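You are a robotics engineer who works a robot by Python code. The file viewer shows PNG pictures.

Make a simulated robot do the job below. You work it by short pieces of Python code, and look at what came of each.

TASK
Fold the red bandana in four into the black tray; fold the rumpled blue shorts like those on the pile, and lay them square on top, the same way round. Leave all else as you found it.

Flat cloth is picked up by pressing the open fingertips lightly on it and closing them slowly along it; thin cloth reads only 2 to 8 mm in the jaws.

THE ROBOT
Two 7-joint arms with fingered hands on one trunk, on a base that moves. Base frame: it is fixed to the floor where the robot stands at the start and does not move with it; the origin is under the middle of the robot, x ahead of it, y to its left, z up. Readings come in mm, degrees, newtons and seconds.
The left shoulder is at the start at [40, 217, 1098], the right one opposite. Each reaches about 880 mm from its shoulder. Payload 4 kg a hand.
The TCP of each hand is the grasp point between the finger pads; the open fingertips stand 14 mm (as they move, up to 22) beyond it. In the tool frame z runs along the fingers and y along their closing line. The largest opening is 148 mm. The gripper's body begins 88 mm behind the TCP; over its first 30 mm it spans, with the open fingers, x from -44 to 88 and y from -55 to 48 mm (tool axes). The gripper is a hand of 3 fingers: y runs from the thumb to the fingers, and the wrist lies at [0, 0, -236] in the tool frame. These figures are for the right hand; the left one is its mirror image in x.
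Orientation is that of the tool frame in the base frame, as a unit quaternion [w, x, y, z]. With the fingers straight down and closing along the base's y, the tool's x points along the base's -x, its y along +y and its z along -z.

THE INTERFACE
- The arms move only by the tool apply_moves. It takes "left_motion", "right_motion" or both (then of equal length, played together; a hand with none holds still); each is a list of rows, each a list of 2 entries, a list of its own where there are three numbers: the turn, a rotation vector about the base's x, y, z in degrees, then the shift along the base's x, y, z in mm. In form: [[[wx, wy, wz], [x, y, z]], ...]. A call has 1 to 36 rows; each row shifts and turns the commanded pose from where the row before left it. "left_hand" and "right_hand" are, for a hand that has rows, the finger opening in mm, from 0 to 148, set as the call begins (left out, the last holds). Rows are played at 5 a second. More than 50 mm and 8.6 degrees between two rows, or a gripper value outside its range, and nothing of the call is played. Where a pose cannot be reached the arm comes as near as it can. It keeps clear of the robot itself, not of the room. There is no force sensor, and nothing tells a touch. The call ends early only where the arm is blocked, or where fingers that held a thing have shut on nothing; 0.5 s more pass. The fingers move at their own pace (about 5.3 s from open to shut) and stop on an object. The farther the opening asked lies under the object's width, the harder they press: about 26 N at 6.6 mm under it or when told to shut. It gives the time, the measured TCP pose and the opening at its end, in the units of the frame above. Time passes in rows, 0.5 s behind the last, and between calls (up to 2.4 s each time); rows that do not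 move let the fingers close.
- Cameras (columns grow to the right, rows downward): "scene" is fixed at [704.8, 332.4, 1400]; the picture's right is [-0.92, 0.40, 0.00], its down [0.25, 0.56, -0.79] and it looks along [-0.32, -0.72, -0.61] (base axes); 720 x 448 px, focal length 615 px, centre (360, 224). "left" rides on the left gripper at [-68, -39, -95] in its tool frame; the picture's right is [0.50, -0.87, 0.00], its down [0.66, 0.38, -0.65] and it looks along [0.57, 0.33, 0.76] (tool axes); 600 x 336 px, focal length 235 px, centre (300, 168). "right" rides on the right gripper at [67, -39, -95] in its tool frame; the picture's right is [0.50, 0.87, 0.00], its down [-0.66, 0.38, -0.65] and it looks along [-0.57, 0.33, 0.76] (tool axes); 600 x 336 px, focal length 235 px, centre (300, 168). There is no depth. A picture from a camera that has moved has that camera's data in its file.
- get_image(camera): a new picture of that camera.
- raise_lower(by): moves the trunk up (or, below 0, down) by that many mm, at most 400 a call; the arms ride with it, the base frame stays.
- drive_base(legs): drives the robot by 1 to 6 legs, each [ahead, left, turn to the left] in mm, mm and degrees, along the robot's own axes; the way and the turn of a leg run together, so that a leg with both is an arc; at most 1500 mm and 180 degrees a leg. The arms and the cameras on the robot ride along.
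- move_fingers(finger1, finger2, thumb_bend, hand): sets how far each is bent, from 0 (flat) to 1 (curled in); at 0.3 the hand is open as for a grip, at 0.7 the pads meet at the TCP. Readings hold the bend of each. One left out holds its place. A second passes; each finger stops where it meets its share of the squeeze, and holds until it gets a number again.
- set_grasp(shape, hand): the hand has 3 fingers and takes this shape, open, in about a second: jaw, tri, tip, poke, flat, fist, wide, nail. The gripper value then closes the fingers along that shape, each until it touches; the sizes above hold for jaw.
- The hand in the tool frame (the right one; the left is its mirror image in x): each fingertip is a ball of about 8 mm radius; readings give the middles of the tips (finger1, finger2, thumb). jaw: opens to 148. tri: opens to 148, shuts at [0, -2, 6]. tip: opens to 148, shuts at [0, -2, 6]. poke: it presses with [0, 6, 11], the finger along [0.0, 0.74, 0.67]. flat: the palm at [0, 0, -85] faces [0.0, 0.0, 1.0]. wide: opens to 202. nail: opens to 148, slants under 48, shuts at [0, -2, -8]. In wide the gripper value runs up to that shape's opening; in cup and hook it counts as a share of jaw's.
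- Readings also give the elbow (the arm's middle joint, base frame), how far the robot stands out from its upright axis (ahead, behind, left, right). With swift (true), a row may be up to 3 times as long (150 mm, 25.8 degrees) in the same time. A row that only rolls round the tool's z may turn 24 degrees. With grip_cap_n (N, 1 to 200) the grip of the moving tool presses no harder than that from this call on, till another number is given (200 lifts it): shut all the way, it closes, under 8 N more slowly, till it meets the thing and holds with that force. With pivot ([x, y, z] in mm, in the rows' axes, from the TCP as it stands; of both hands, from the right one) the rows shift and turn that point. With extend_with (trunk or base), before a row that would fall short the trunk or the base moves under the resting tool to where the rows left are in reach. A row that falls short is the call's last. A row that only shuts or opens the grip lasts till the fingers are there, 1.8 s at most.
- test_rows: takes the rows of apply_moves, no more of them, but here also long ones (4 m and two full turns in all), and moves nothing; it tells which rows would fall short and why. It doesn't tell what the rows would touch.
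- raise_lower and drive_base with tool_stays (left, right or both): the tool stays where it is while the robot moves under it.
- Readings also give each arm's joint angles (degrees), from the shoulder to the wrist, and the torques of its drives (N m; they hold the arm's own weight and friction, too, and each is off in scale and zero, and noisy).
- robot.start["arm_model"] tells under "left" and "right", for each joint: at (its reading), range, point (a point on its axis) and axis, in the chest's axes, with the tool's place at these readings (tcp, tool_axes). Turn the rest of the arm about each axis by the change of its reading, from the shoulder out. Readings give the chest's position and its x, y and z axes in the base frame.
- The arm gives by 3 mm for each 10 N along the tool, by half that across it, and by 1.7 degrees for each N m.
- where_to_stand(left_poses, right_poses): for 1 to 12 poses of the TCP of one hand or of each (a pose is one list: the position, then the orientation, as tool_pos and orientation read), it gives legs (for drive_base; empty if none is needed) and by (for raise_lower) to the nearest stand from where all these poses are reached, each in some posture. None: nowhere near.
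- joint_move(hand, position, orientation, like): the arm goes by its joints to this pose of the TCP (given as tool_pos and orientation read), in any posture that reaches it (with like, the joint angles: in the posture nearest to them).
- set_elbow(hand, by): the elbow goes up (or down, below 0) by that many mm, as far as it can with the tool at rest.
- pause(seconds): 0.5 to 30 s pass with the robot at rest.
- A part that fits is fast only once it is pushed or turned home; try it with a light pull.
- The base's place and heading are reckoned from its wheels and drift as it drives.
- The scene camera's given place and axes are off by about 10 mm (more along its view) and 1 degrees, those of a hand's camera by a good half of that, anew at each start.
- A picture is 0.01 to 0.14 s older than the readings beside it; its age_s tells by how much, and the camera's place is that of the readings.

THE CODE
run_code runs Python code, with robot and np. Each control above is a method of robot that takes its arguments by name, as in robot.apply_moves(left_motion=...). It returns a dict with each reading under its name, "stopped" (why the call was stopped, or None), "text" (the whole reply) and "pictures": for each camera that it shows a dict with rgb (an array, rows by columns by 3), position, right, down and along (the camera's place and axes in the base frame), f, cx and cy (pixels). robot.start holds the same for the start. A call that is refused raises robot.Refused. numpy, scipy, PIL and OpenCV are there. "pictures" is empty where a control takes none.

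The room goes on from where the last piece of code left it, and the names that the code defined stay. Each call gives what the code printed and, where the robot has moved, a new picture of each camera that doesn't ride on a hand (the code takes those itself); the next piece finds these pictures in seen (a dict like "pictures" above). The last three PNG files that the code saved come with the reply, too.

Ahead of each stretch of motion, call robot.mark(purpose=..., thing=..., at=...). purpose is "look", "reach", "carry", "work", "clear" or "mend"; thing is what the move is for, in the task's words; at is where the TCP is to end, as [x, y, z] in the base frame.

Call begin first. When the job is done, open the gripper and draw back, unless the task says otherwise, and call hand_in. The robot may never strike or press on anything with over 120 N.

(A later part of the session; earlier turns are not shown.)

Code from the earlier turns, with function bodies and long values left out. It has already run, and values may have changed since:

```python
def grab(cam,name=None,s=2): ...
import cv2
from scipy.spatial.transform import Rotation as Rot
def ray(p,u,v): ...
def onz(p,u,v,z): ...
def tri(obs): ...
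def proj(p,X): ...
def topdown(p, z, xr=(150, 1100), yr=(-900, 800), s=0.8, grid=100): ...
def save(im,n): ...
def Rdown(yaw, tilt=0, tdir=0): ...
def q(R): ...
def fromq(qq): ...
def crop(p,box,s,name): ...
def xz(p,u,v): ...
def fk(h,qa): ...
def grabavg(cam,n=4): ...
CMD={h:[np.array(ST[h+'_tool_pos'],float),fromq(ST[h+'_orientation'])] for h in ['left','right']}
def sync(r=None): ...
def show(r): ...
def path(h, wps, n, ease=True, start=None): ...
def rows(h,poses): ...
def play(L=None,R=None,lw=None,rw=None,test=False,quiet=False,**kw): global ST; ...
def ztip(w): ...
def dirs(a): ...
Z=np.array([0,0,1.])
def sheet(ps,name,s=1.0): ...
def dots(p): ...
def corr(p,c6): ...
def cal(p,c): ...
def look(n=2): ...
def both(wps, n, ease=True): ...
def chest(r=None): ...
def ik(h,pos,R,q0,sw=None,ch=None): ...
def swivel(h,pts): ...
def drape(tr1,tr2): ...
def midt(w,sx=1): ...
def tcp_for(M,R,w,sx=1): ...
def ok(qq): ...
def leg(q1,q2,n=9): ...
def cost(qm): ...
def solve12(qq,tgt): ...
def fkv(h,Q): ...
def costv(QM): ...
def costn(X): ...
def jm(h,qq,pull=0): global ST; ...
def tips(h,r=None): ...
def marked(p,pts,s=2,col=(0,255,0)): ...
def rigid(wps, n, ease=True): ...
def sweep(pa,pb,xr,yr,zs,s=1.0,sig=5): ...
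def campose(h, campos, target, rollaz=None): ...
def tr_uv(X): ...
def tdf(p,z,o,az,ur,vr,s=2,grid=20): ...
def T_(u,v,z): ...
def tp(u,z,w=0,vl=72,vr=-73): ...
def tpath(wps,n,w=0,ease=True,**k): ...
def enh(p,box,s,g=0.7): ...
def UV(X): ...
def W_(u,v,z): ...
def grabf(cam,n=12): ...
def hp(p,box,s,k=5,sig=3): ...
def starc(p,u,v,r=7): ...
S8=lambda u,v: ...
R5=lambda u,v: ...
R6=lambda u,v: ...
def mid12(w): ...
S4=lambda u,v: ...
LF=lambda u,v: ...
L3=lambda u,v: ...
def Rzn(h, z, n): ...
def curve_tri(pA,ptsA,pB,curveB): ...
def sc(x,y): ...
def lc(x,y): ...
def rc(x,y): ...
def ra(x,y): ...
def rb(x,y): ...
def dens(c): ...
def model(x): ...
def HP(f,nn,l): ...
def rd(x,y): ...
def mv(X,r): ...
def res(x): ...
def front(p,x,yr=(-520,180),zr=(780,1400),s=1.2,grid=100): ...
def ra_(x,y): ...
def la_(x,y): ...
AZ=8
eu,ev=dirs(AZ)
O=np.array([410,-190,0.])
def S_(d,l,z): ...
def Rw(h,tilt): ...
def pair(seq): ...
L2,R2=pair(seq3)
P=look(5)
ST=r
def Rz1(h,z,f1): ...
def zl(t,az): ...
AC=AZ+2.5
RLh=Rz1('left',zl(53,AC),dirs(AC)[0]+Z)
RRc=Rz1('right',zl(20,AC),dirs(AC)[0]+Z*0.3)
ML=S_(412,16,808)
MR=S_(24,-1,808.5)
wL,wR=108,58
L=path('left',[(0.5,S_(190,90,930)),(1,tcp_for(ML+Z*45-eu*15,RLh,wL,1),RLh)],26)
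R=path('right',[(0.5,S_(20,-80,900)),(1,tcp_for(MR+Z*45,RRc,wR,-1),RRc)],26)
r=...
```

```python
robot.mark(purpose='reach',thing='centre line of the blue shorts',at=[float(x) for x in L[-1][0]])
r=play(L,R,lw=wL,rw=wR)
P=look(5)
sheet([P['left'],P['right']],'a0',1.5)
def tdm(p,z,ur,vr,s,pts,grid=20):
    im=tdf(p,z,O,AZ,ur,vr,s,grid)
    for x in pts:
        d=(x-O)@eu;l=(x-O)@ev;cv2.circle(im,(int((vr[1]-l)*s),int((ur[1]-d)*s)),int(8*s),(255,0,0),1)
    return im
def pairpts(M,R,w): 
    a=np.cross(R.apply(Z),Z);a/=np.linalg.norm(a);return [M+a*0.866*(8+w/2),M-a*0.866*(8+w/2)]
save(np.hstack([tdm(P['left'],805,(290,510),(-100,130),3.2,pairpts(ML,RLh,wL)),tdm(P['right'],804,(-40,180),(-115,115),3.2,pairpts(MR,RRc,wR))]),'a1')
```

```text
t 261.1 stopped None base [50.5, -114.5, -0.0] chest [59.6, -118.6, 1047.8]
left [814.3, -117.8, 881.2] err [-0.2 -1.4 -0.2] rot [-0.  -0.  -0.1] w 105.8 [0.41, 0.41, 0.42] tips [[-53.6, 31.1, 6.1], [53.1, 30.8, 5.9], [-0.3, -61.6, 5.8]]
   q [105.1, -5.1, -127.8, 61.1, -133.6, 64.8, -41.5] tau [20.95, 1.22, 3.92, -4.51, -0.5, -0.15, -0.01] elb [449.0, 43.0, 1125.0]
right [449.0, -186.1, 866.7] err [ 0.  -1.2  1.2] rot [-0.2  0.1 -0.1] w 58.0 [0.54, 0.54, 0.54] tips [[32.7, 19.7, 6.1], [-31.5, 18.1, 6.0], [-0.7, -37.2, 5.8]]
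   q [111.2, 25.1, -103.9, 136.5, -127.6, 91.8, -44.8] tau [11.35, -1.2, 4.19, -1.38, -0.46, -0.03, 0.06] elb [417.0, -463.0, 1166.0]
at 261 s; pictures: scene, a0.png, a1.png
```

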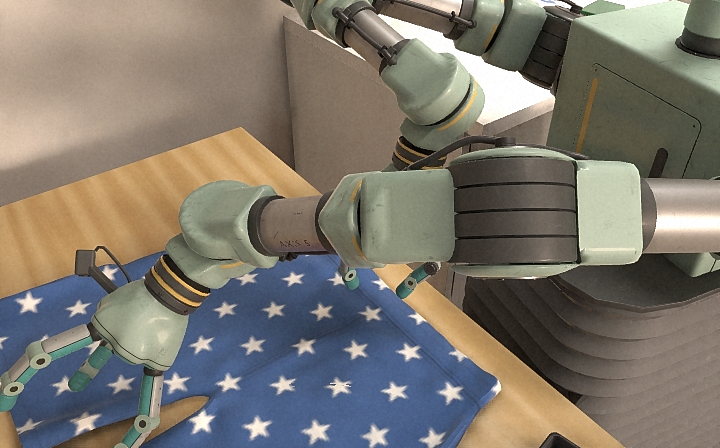

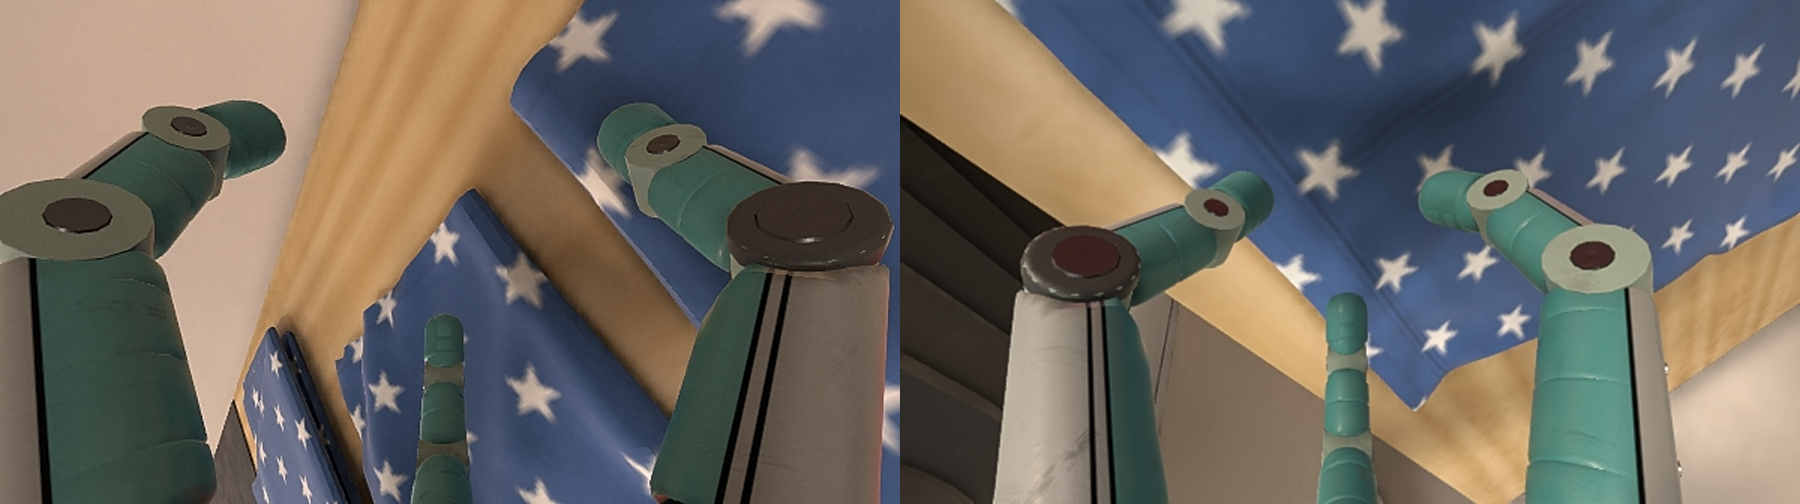

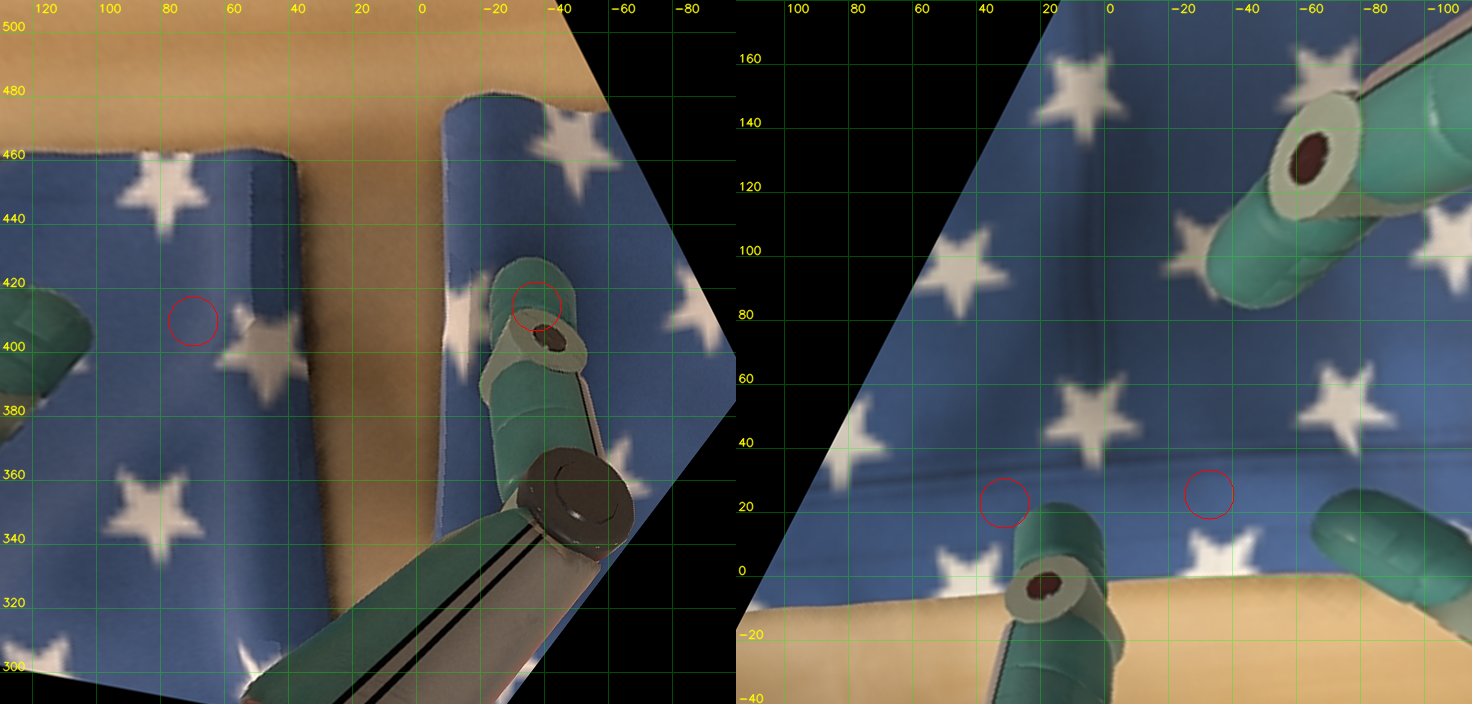

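```python
ML=S_(415,14,808);MR=S_(22,2.5,808.5)
L=path('left',[(1,tcp_for(ML,RLh,wL,1))],5);R=path('right',[(1,tcp_for(MR,RRc,wR,-1))],5)
robot.mark(purpose='reach',thing='centre line of the blue shorts',at=[float(x) for x in L[-1][0]])
r=play(L,R)
print(tips('left').round(1),tips('right').round(1))
```

```text
t 262.7 stopped None base [50.5, -114.5, -0.0] chest [58.6, -118.5, 1047.9]
left [832.3, -117.4, 838.7] err [-0.3 -1.5  2.3] rot [-0.2 -0.  -0. ] w 105.8 [0.41, 0.41, 0.42] tips [[-53.6, 31.1, 6.1], [53.6, 32.2, 5.6], [-0.5, -61.6, 5.1]]
   q [98.1, -7.3, -128.3, 51.5, -134.0, 60.6, -43.0] tau [18.72, -0.1, 2.69, -3.76, -0.14, -0.14, -0.01] elb [453.0, 29.0, 1081.0]
right [446.0, -182.3, 823.1] err [-0.5 -0.6  2.6] rot [-0.  -0.  -0.2] w 57.8 [0.54, 0.54, 0.55] tips [[32.7, 19.7, 6.1], [-31.6, 18.5, 4.7], [0.3, -36.2, 6.1]]
   q [105.9, 23.2, -108.3, 137.2, -135.9, 91.1, -40.3] tau [10.08, -0.82, 2.93, -0.42, 0.04, -0.13, 0.0] elb [431.0, -452.0, 1135.0]
[[ 873.7 -109.5  884.5]
 [ 808.8  -66.2  810.9]
 [ 828.1 -172.8  811.5]] [[ 483.5 -176.2  830.4]
 [ 436.5 -216.4  812.5]
 [ 425.9 -153.9  811.2]]
at 263 s; pictures: scene
```

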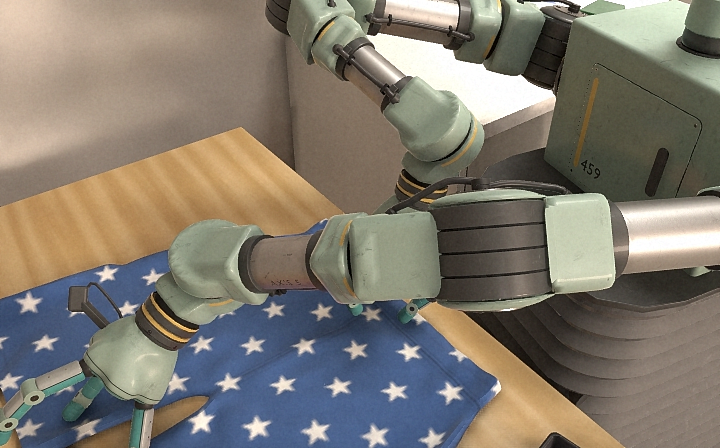

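```python
N=22
L=[(tcp_for(ML,RLh,max(0,106-5.6*(i+2)),1),RLh) for i in range(N)]
R=[(tcp_for(MR,RRc,max(0,58-5.6*(i+2)),-1),RRc) for i in range(N)]
robot.mark(purpose='reach',thing='centre line of the blue shorts',at=[float(x) for x in L[-1][0]])
r=play(L,R,lw=0,rw=0,grip_cap_n=20)
P=look(4)
sheet([P['left'],P['right']],'a0',1.5)
```

```text
t 267.5 stopped None base [50.5, -114.5, -0.0] chest [58.5, -118.5, 1047.8]
left [817.2, -120.3, 818.0] err [ 0.5 -1.5  3.2] rot [-0.1 -0.2 -0.2] w 0.0 [0.7, 0.7, 0.69] tips [[-4.8, 2.6, 6.5], [4.9, 5.3, 6.9], [-0.2, -10.3, 6.2]]
   q [97.7, -6.8, -129.8, 56.6, -138.3, 61.9, -36.7] tau [18.17, 1.37, 2.09, -2.99, 0.01, 0.29, 0.04] elb [454.0, 32.0, 1078.0]
right [433.2, -184.3, 818.8] err [ 0.1 -0.1  3.3] rot [ 0.  -0.2 -0.1] w 0.0 [0.68, 0.68, 0.7] tips [[8.3, 5.8, 7.5], [-8.5, 7.5, 5.8], [-0.4, -6.9, 7.1]]
   q [105.5, 22.7, -108.7, 139.9, -138.0, 92.4, -37.5] tau [9.28, -1.01, 1.55, 0.13, 0.41, 0.3, 0.07] elb [432.0, -449.0, 1132.0]
at 271 s; pictures: scene, a0.png
```

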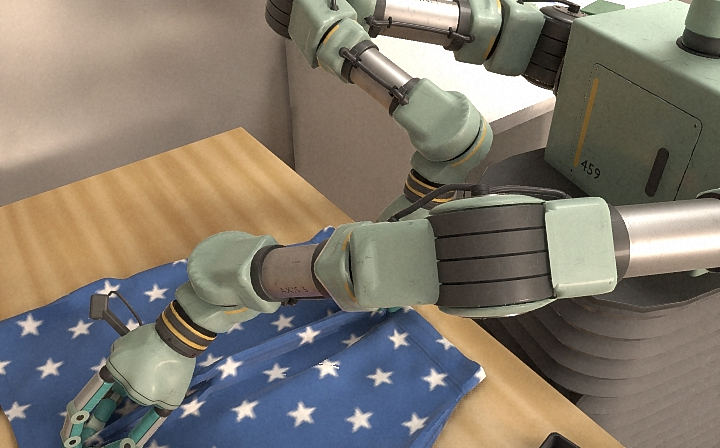

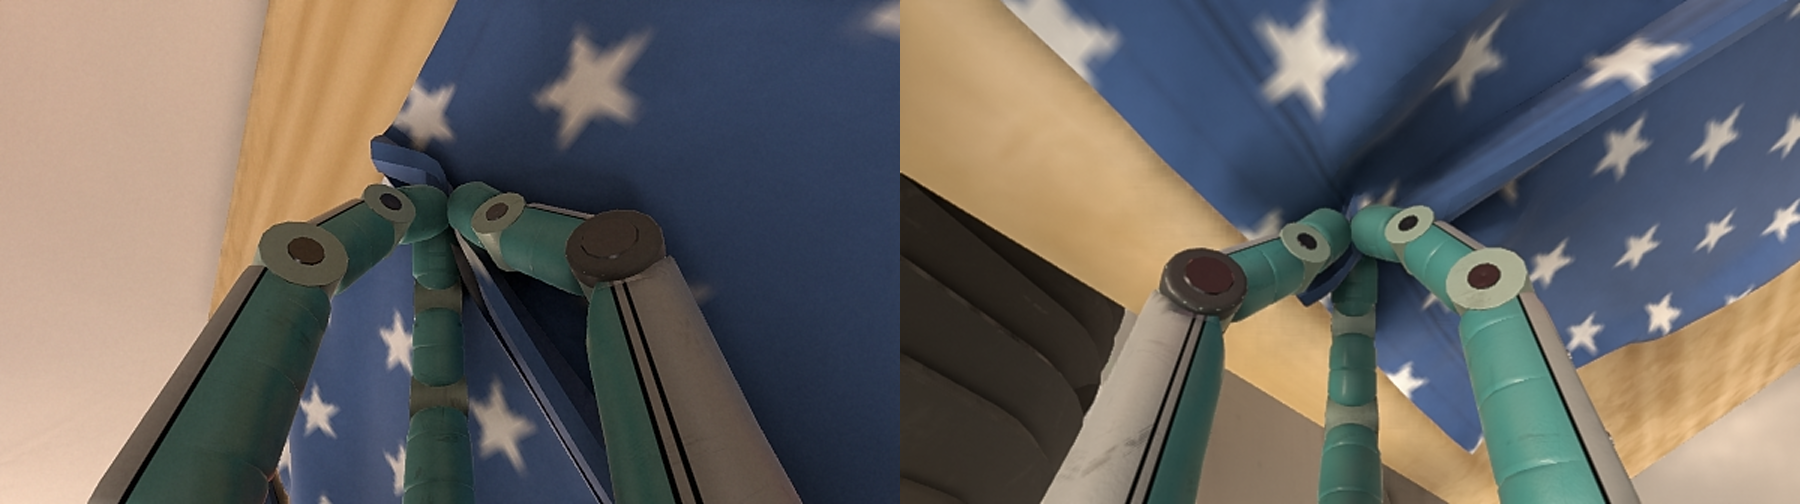

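```python
L,R=both([(1,(0,0,70))],6)
robot.mark(purpose='work',thing='blue shorts: fold leg on leg',at=[float(x) for x in L[-1][0]])
r=play(L,R)
P=look(4)
save(np.hstack([enh(P['left'],(150,40,450,336),3),enh(P['right'],(150,40,450,336),3)]),'a0')
```

```text
t 273.0 stopped None base [50.5, -114.5, -0.0] chest [59.8, -118.5, 1047.7]
left [817.2, -119.2, 884.9] err [ 0.5 -0.4  0.1] rot [-0.2 -0.  -0. ] w 0.0 [0.7, 0.7, 0.69] tips [[-4.8, 2.6, 6.5], [4.9, 5.3, 6.9], [-0.2, -10.3, 6.2]]
   q [105.0, -5.4, -127.5, 59.8, -132.7, 64.7, -42.7] tau [21.64, 0.59, 3.7, -4.84, -0.74, -0.17, 0.01] elb [448.0, 41.0, 1125.0]
right [433.5, -185.5, 885.9] err [ 0.4 -1.3  0.4] rot [-0.2  0.1 -0.2] w 0.0 [0.68, 0.68, 0.7] tips [[8.3, 5.8, 7.5], [-8.5, 7.5, 5.8], [-0.4, -6.9, 7.1]]
   q [113.5, 24.9, -101.0, 138.7, -124.5, 93.6, -43.7] tau [11.61, -0.93, 4.17, -1.43, -0.24, 0.06, 0.08] elb [412.0, -462.0, 1180.0]
at 273 s; pictures: scene, a0.png
```

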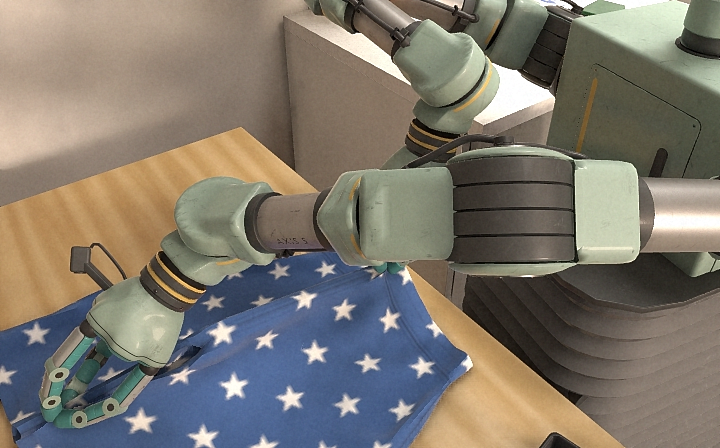

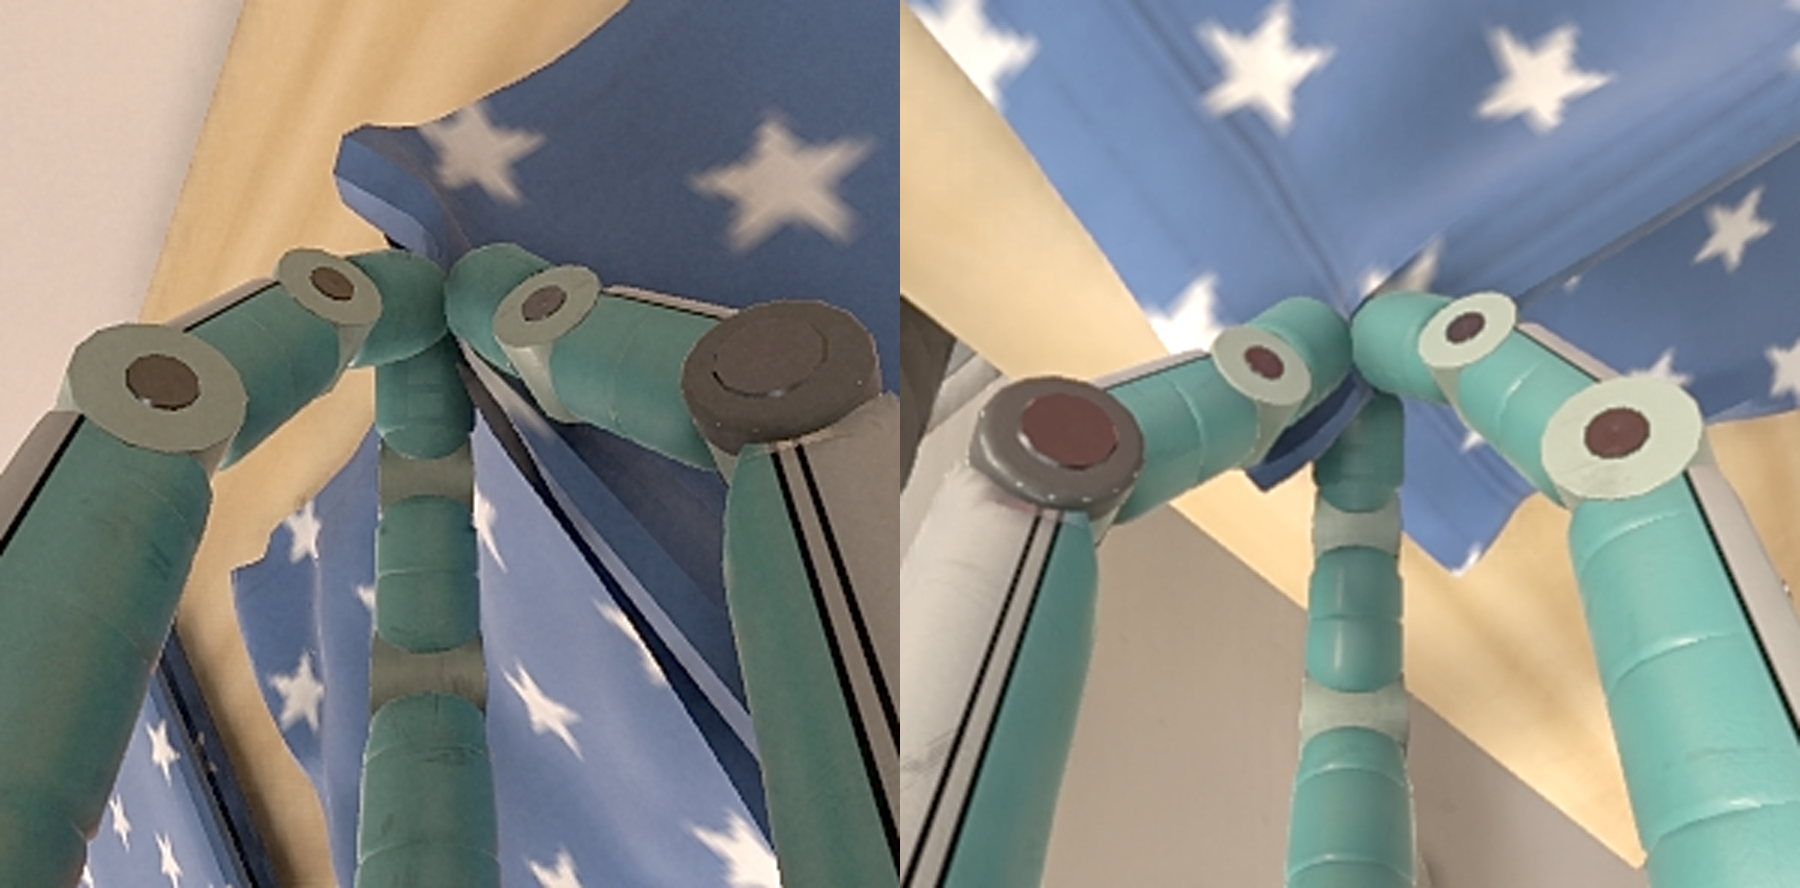

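```python
pL0,pR0=CMD['left'][0].copy(),CMD['right'][0].copy()
cu,cv=dirs(AC)
L=path('left',[(0.6,pL0+Z*130+cv*15+cu*2),(1,pL0+Z*222+cv*80+cu*3)],14)
R=path('right',[(0.6,pR0+Z*130+cv*15),(1,pR0+Z*222+cv*80)],14)
r=play(L,R,test=True)
robot.mark(purpose='work',thing='blue shorts: fold leg on leg',at=[float(x) for x in L[-1][0]])
r=play(L,R)
P=look(4)
sheet([P['left'],P['right']],'a0',1.5)
```

```text
left_motion 14 max step 22.2 0.0
right_motion 14 max step 22.2 0.0
every row is in reach
left fingertips at the last pose, as now bent (base frame): [[814.0, -38.0, 1108.0], [807.0, -33.0, 1103.0], [808.0, -48.0, 1100.0]]
right fingertips at the last pose, as now bent (base frame): [[430.0, -105.0, 1105.0], [419.0, -118.0, 1101.0], [416.0, -101.0, 1101.0]]
t 276.6 stopped None base [50.5, -114.5, -0.0] chest [59.6, -117.8, 1047.7]
left [805.9, -39.6, 1107.2] err [0.9 0.  0.4] rot [-0.2  0.1  0. ] w 0.0 [0.7, 0.7, 0.69] tips [[-4.8, 2.6, 6.5], [4.9, 5.3, 6.9], [-0.2, -10.3, 6.2]]
   q [125.2, 5.5, -120.8, 61.5, -115.6, 71.6, -69.6] tau [21.26, 1.5, 3.39, -5.54, -1.05, -0.57, 0.01] elb [403.0, 108.0, 1247.0]
right [418.8, -105.9, 1107.6] err [ 0.3 -0.4  0.1] rot [-0.2  0.1 -0. ] w 0.0 [0.68, 0.68, 0.7] tips [[8.3, 5.8, 7.5], [-8.5, 7.5, 5.8], [-0.4, -6.9, 7.1]]
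   q [136.5, 14.7, -85.9, 109.1, -96.5, 106.9, -68.2] tau [10.08, 0.99, 4.07, -3.97, -0.07, 0.16, 0.03] elb [341.0, -398.0, 1312.0]
at 279 s; pictures: scene, a0.png
```

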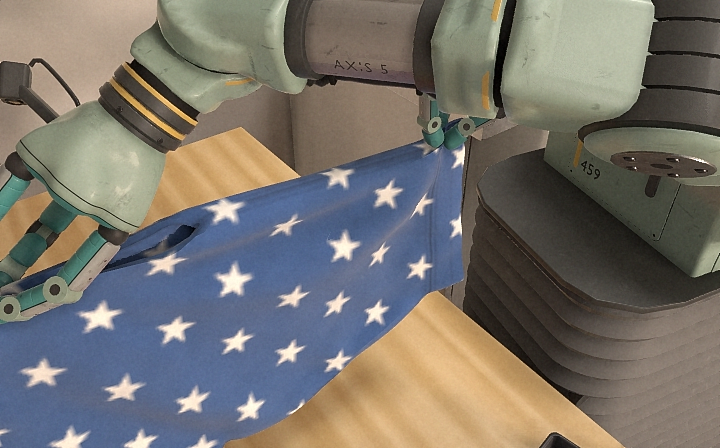

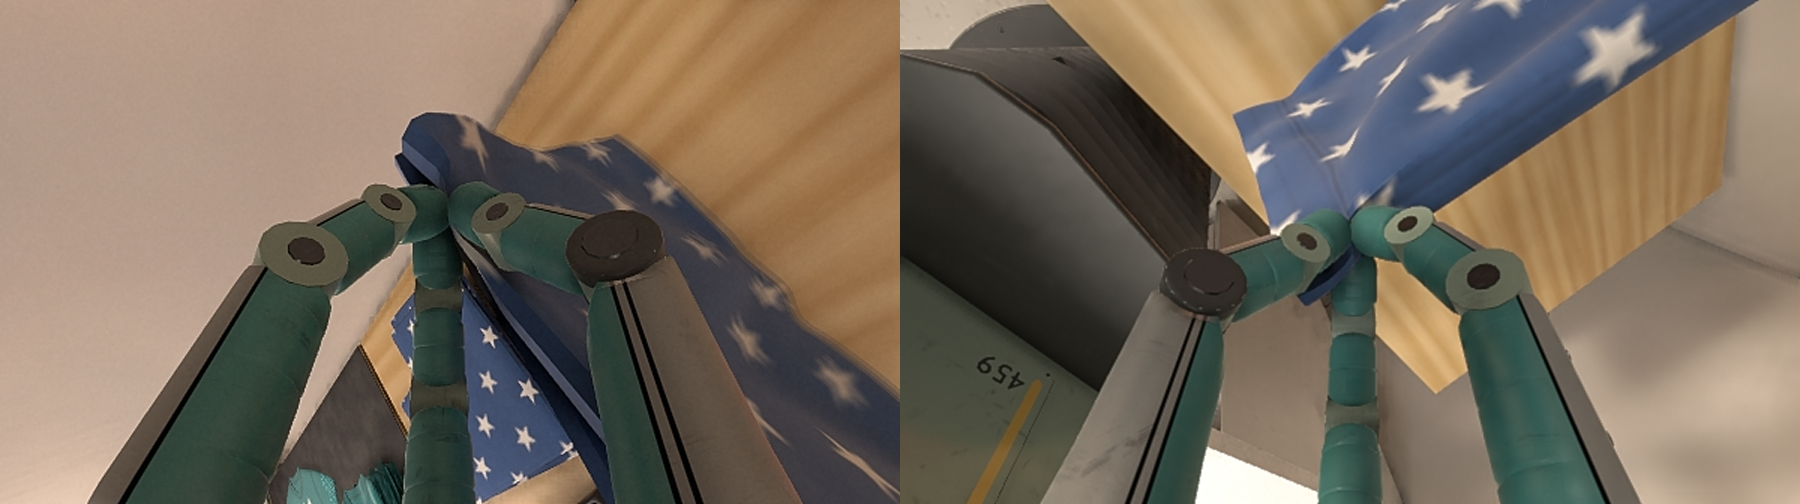

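```python
def vplane(p,o,a,ar,zr,s=1.5,grid=50):
    W=int((ar[1]-ar[0])*s);H=int((zr[1]-zr[0])*s);cc,rr=np.meshgrid(np.arange(W),np.arange(H))
    X=np.array([o[0],o[1],0])+(ar[1]-cc/s)[...,None]*a+(zr[1]-rr/s)[...,None]*Z
    uv,d=proj(p,X);uv[d<=1]=-100
    im=cv2.remap(p['rgb'],uv[...,0].astype(np.float32),uv[...,1].astype(np.float32),cv2.INTER_CUBIC);ov=im.copy()
    zs=range(int(np.ceil(zr[0]/grid))*grid,zr[1]+1,grid);ys=range(int(np.ceil(ar[0]/grid))*grid,ar[1]+1,grid)
    for z in zs: r=int((zr[1]-z)*s);cv2.line(ov,(0,r),(W,r),(0,255,0),1)
    for y in ys: c=int((ar[1]-y)*s);cv2.line(ov,(c,0),(c,H),(0,255,0),1)
    im=cv2.addWeighted(ov,0.3,im,0.7,0)
    for z in zs: cv2.putText(im,str(z),(2,int((zr[1]-z)*s)-2),0,0.4,(255,255,0),1)
    for y in ys: cv2.putText(im,str(y),(int((ar[1]-y)*s)+2,12),0,0.4,(255,255,0),1)
    return im
a=CMD['left'][0]-CMD['right'][0];a[2]=0;a/=np.linalg.norm(a)
save(np.hstack([vplane(P[c],CMD['right'][0],a,(-60,480),(790,1150),1.6) for c in ['scene','left']]),'a1')
```

```text
at 279 s; pictures: a1.png
```

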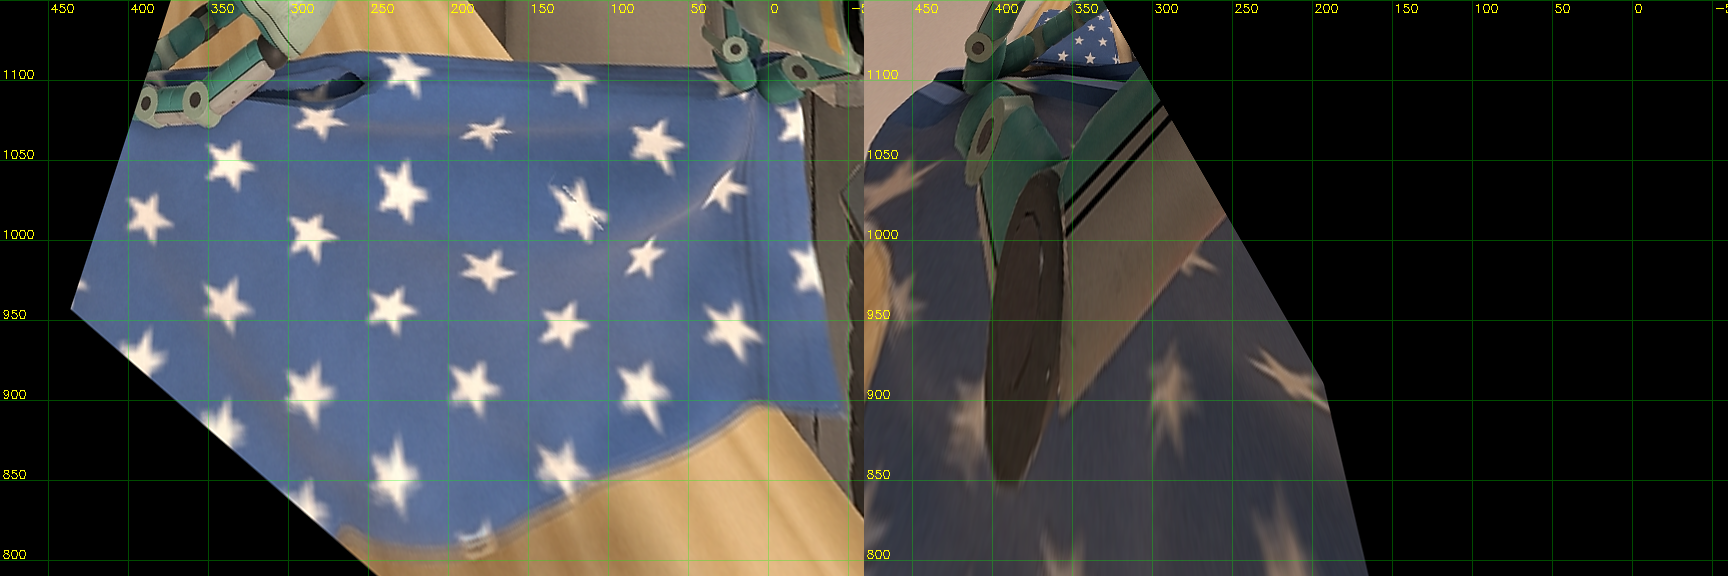

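```python
bL=pL0+cu*3;bL[2]=0;bR=pR0.copy();bR[2]=0
RR1=Rot.from_rotvec(cu*np.radians(35))*RRc;RL1=RLh*Rot.from_euler('z',15,degrees=True)
def LR(t,l,z,RLx=None,RRx=None): return (t,bL+cv*l+Z*z,RLx),(t,bR+cv*l+Z*z,RRx)
w=[LR(1,268,1112)]
La=path('left',[x[0] for x in w],9);Ra_=path('right',[x[1] for x in w],9)
w=[LR(0.2,215,1062,RLh,RRc),LR(0.55,88,950),LR(0.85,-12,855),LR(1,-34,830,RL1,RR1)]
Lb=path('left',[x[0] for x in w],20,start=La[-1]);Rb_=path('right',[x[1] for x in w],20,start=Ra_[-1])
r=play(La+Lb,Ra_+Rb_,test=True)
print([(round(float((p-bR)@cv)),round(p[2])) for p,_ in Rb_])
```

```text
left_motion 29 max step 32.0 1.2
right_motion 29 max step 32.0 2.8
every row is in reach
left fingertips at the last pose, as now bent (base frame): [[835.0, -152.0, 831.0], [829.0, -144.0, 828.0], [828.0, -159.0, 822.0]]
right fingertips at the last pose, as now bent (base frame): [[451.0, -216.0, 828.0], [439.0, -224.0, 819.0], [436.0, -210.0, 829.0]]
[(262, 1106), (254, 1098), (243, 1088), (230, 1076), (215, 1062), (198, 1046), (177, 1028), (154, 1008), (130, 987), (106, 966), (83, 946), (60, 924), (37, 903), (16, 883), (-1, 867), (-13, 854), (-21, 845), (-27, 838), (-31, 833), (-34, 830)]
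at 279 s; pictures: scene
```

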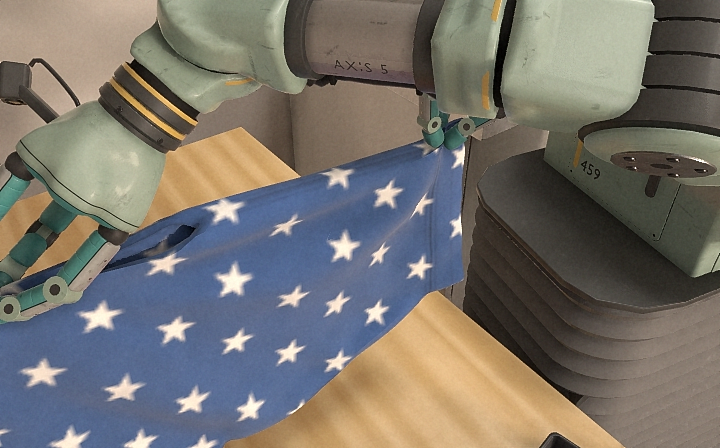

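```python
w=[LR(0.2,215,1066,RLh,RRc),LR(0.55,82,950),LR(0.85,-22,855),LR(1,-45,831,RL1,RR1)]
Lb=path('left',[x[0] for x in w],20,start=La[-1]);Rb_=path('right',[x[1] for x in w],20,start=Ra_[-1])
r=play(La+Lb,Ra_+Rb_,test=True)
if 'every row is in reach' in r['text']:
    robot.mark(purpose='work',thing='blue shorts: fold leg on leg',at=[float(x) for x in Lb[-1][0]])
    r=play(La+Lb,Ra_+Rb_)
    P=look(4)
    sheet([P['left'],P['right']],'a0',1.5)
    save(np.hstack([tdf(P[c],808,O,AZ,(-60,520),(-120,340),1.3,50) for c in ['scene','left','right']]),'a1')
```

```text
left_motion 29 max step 33.7 1.2
right_motion 29 max step 33.7 2.8
every row is in reach
left fingertips at the last pose, as now bent (base frame): [[837.0, -163.0, 832.0], [831.0, -155.0, 828.0], [830.0, -170.0, 823.0]]
right fingertips at the last pose, as now bent (base frame): [[453.0, -226.0, 829.0], [441.0, -235.0, 820.0], [438.0, -221.0, 830.0]]
t 285.3 stopped None base [50.5, -114.5, -0.0] chest [59.3, -119.8, 1048.3]
left [828.4, -163.6, 832.0] err [ 0.6 -1.1  1. ] rot [-0.3 -0.1  0. ] w 0.0 [0.7, 0.7, 0.69] tips [[-4.8, 2.6, 6.5], [4.9, 5.3, 6.9], [-0.2, -10.3, 6.2]]
   q [94.0, -13.7, -124.6, 41.9, -135.1, 63.3, -62.8] tau [21.88, -0.03, 2.39, -3.97, -0.9, -0.45, -0.01] elb [444.0, -12.0, 1056.0]
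right [441.1, -229.3, 832.0] err [-0.2 -0.9  1. ] rot [-0.3  0.1 -0. ] w 0.0 [0.68, 0.68, 0.7] tips [[7.9, 5.2, 6.9], [-8.4, 7.6, 6.1], [-0.4, -6.9, 7.1]]
   q [89.3, 59.5, -97.0, 139.7, -121.8, 55.0, -53.6] tau [8.25, -0.18, 3.98, 0.54, 0.05, -0.35, 0.03] elb [305.0, -634.0, 1043.0]
at 285 s; pictures: scene, a0.png, a1.png
```

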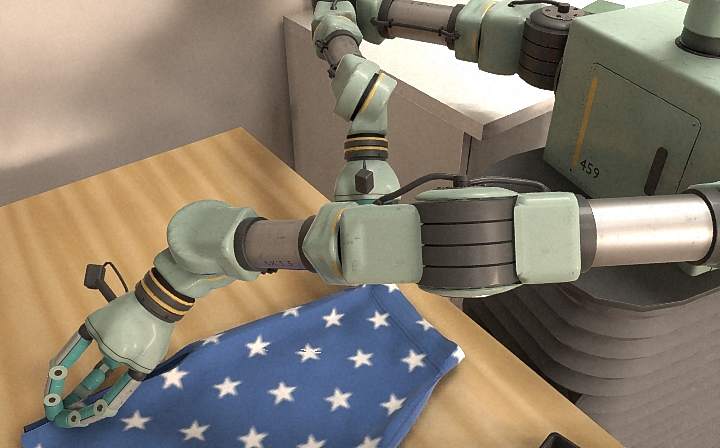

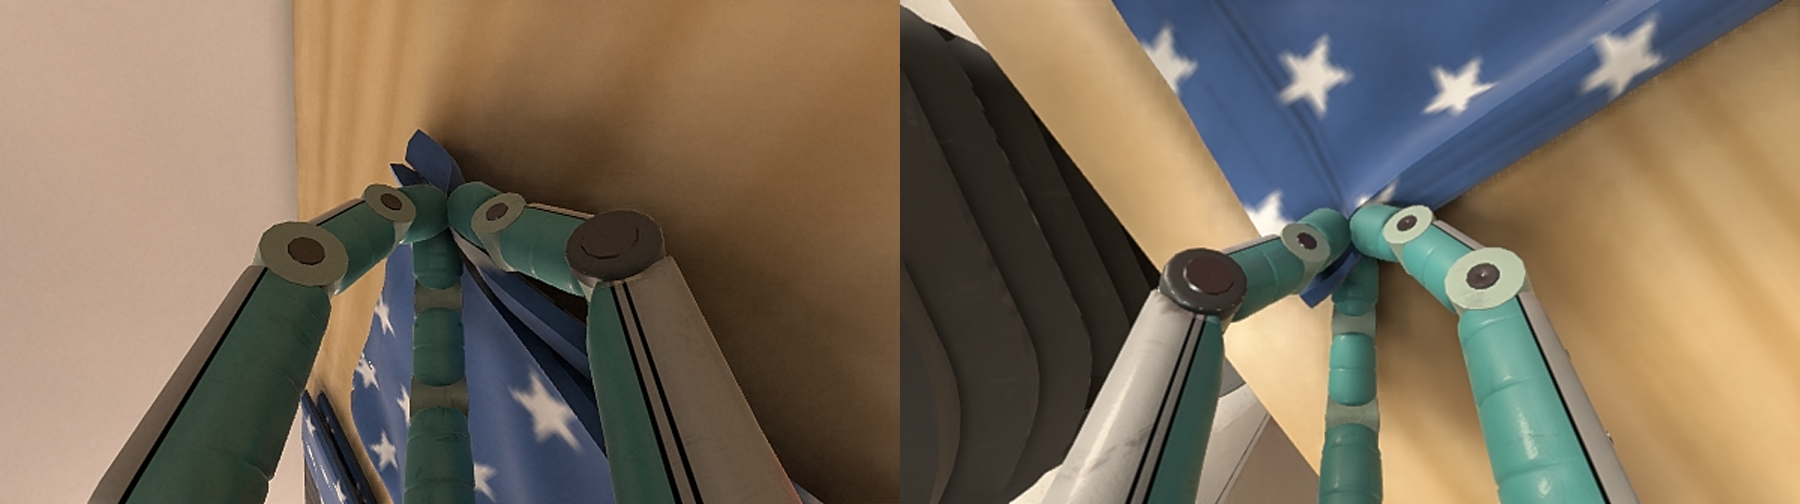

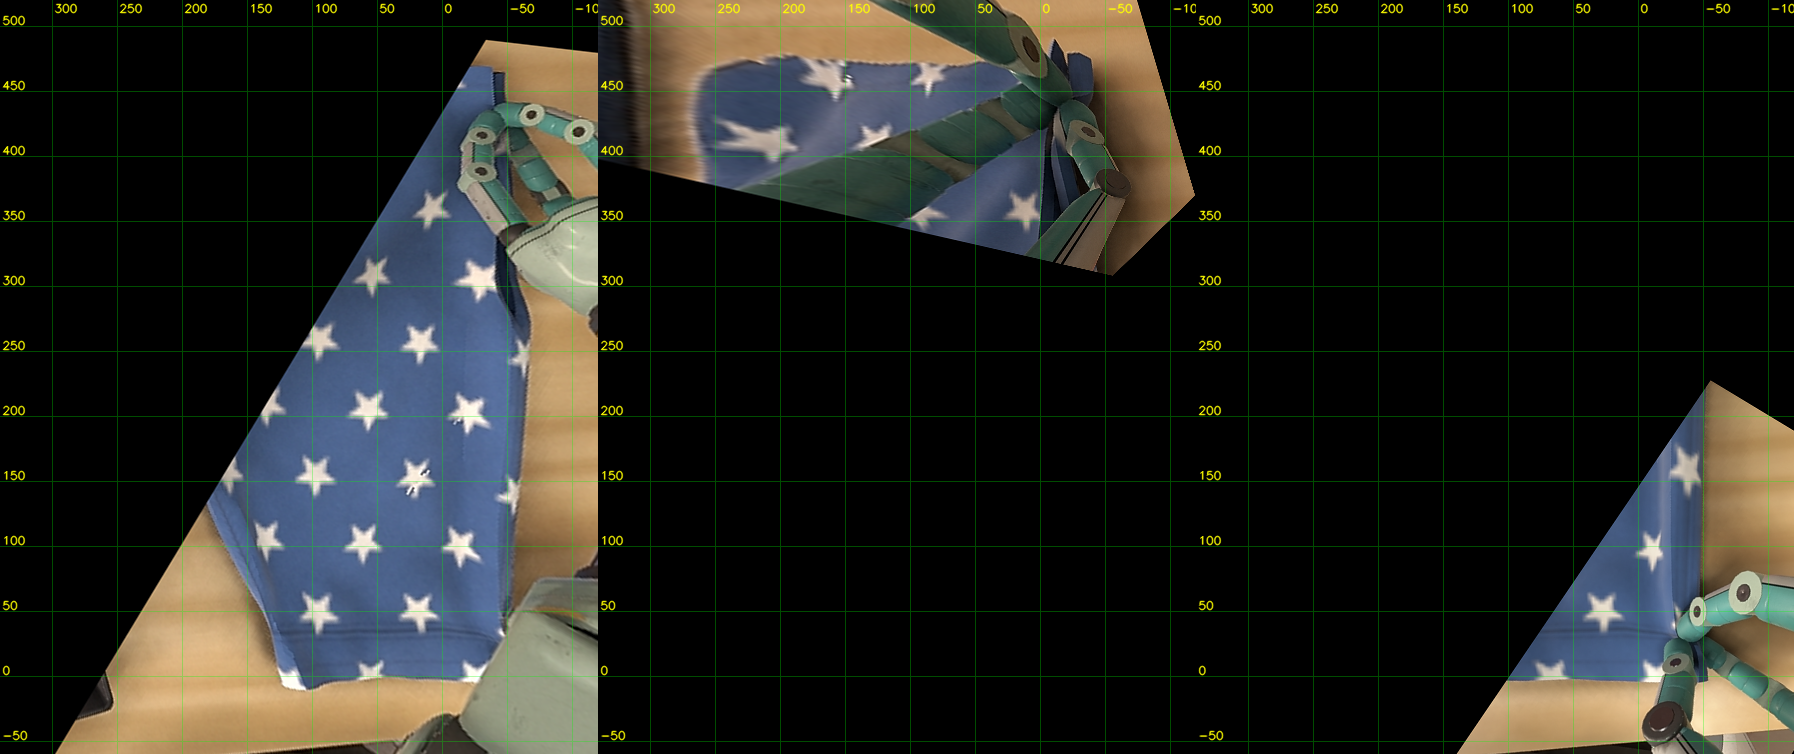

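```python
pL,RLc=CMD['left'];pR,RRx=CMD['right']
cu8,cv8=dirs(AZ)
RLk=Rz1('left',zl(28,AZ+90),cv8+Z*0.5);wk=46
Mk=S_(41,101,811)
RR2=Rot.from_rotvec(cu*np.radians(52))*RRc
L=[(pL,RLc)]*3+path('left',[(0.4,pL-cv*10+Z*8),(1,pL-cv*16+Z*50-cu*12)],5)
L+=path('left',[(0.45,S_(240,60,935)),(1,tcp_for(Mk+Z*55,RLk,wk,1),RLk)],20,start=L[-1])
R=[(pR,RRx)]*10+path('right',[(1,pR+Z*10,RR2)],18)
r=play(L+path('left',[(1,tcp_for(Mk,RLk,wk,1))],3,start=L[-1]),R+[R[-1]]*3,test=True)
```

```text
left_motion 31 max step 25.9 6.5
right_motion 31 max step 0.7 1.2
every row is in reach
left fingertips at the last pose, as now bent (base frame): [[434.0, -65.0, 821.0], [428.0, -73.0, 819.0], [444.0, -74.0, 817.0]]
right fingertips at the last pose, as now bent (base frame): [[452.0, -225.0, 839.0], [441.0, -231.0, 829.0], [438.0, -220.0, 842.0]]
at 285 s; pictures: scene
```

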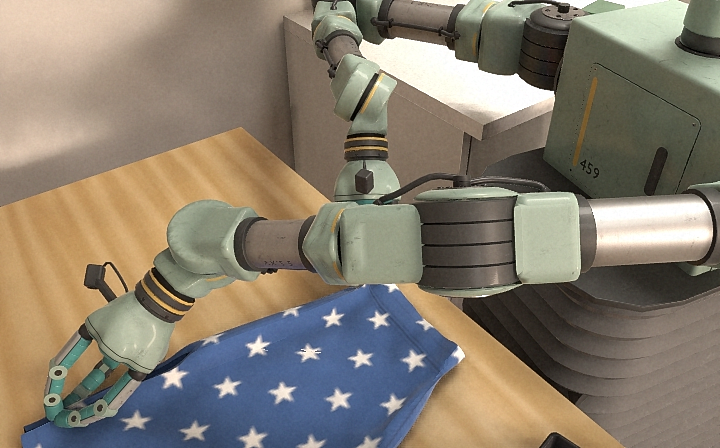

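```python
robot.mark(purpose='reach',thing='waist corners of the blue shorts',at=[float(x) for x in L[-1][0]])
r=play(L[:16],R[:16],lw=wk,quiet=True)
Pm=look(4)
r=play(L[16:],R[16:])
P=look(5)
sheet([Pm['left'],P['left']],'a0',1.5)
save(np.hstack([tdf(p,808,O,AZ,(-60,520),(-120,340),1.3,50) for p in [P['scene'],Pm['left'],P['left']]]),'a1')
```

```text
t 293.1 stopped None base [50.5, -114.5, -0.0] chest [58.9, -119.4, 1047.7]
left [434.8, -74.0, 880.3] err [-0.2 -0.5  1.7] rot [ 0.2  0.  -0. ] w 47.1 [0.58, 0.57, 0.57] tips [[-26.9, 15.2, 5.9], [26.5, 15.4, 5.3], [0.2, -31.1, 5.9]]
   q [108.8, 2.9, -103.8, 103.2, -112.4, 126.5, 28.6] tau [16.46, 1.42, 5.57, -1.87, -0.01, 0.41, 0.06] elb [444.0, 88.0, 1160.0]
right [441.2, -229.5, 842.1] err [-0.1 -1.1  1.1] rot [-0. -0. -0.] w 0.0 [0.68, 0.68, 0.7] tips [[7.9, 5.2, 6.9], [-8.4, 7.6, 6.1], [-0.4, -6.9, 7.1]]
   q [80.2, 67.2, -93.8, 134.8, -98.8, 34.6, -68.5] tau [7.49, 1.43, 4.7, 1.09, 0.12, -0.5, 0.02] elb [261.0, -659.0, 1018.0]
at 293 s; pictures: scene, a0.png, a1.png
```

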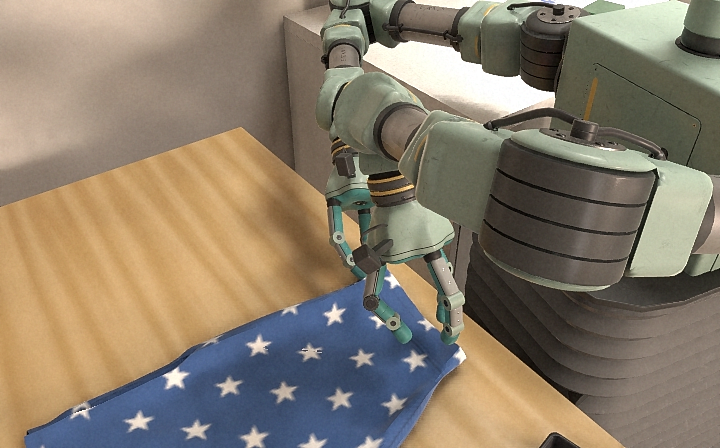

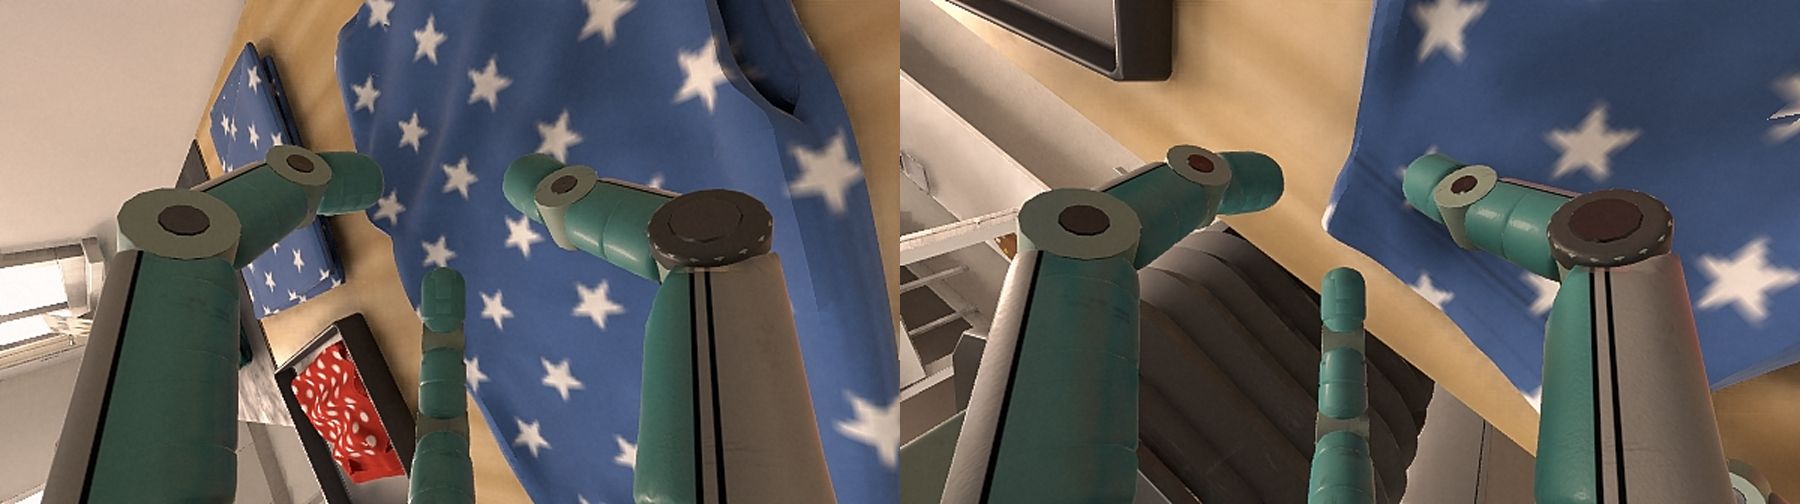

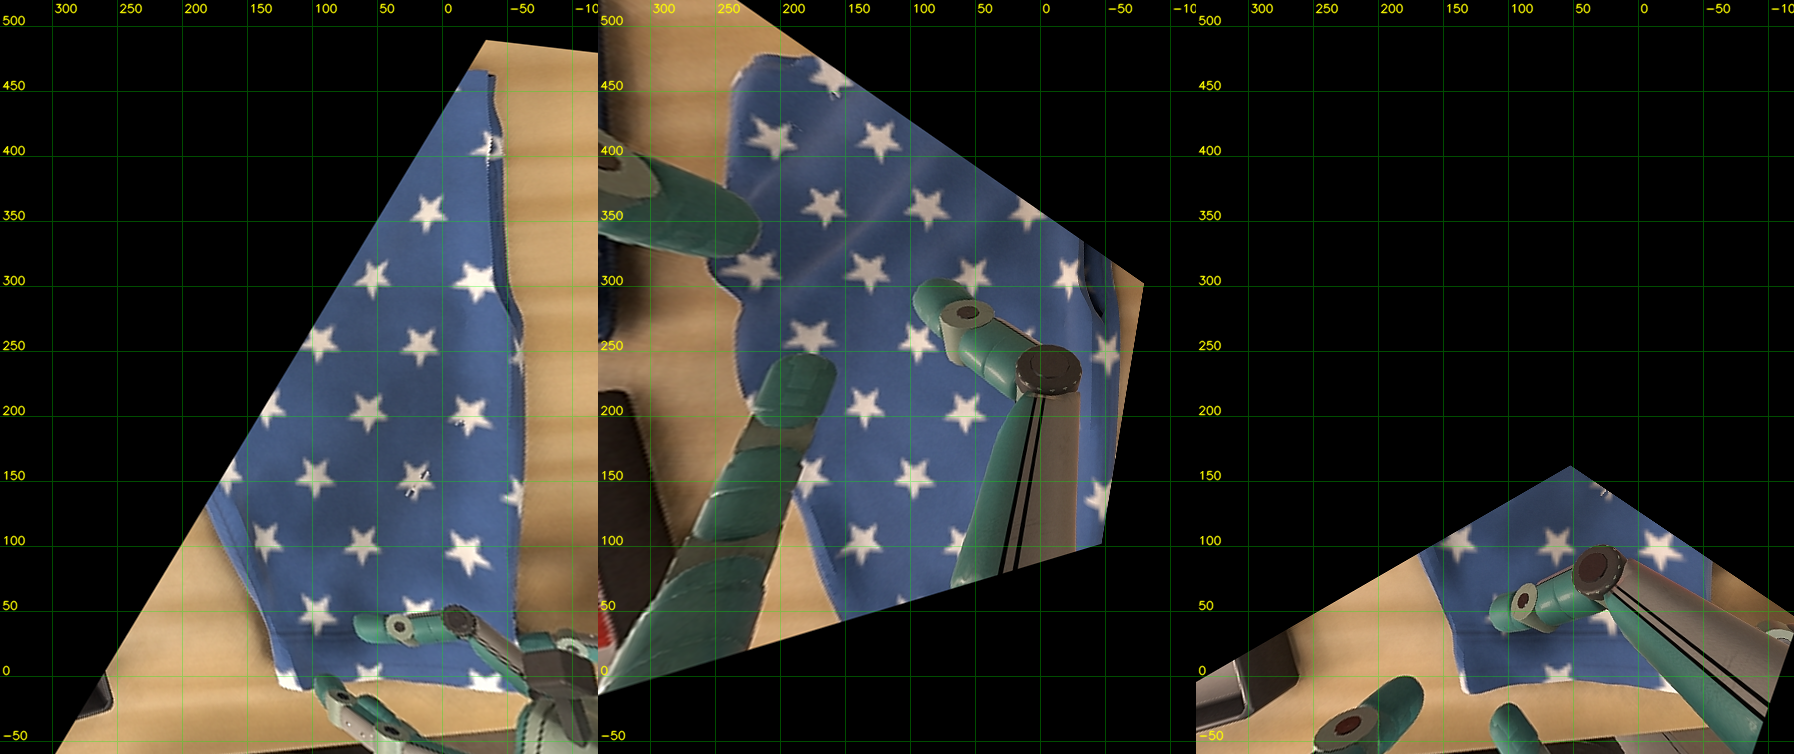

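```python
P=look(8)
save(enh(P['scene'],(360,300,500,448),6,0.6),'a1')
save(enh(P['left'],(240,0,440,280),3.5,0.6),'a2')
print(tri([(P['scene'],465,355),(P['left'],283,150)]))
```

```text
(array([391.5, -61.6, 822. ]), [0.8, 0.8])
at 293 s; pictures: a1.png, a2.png
```

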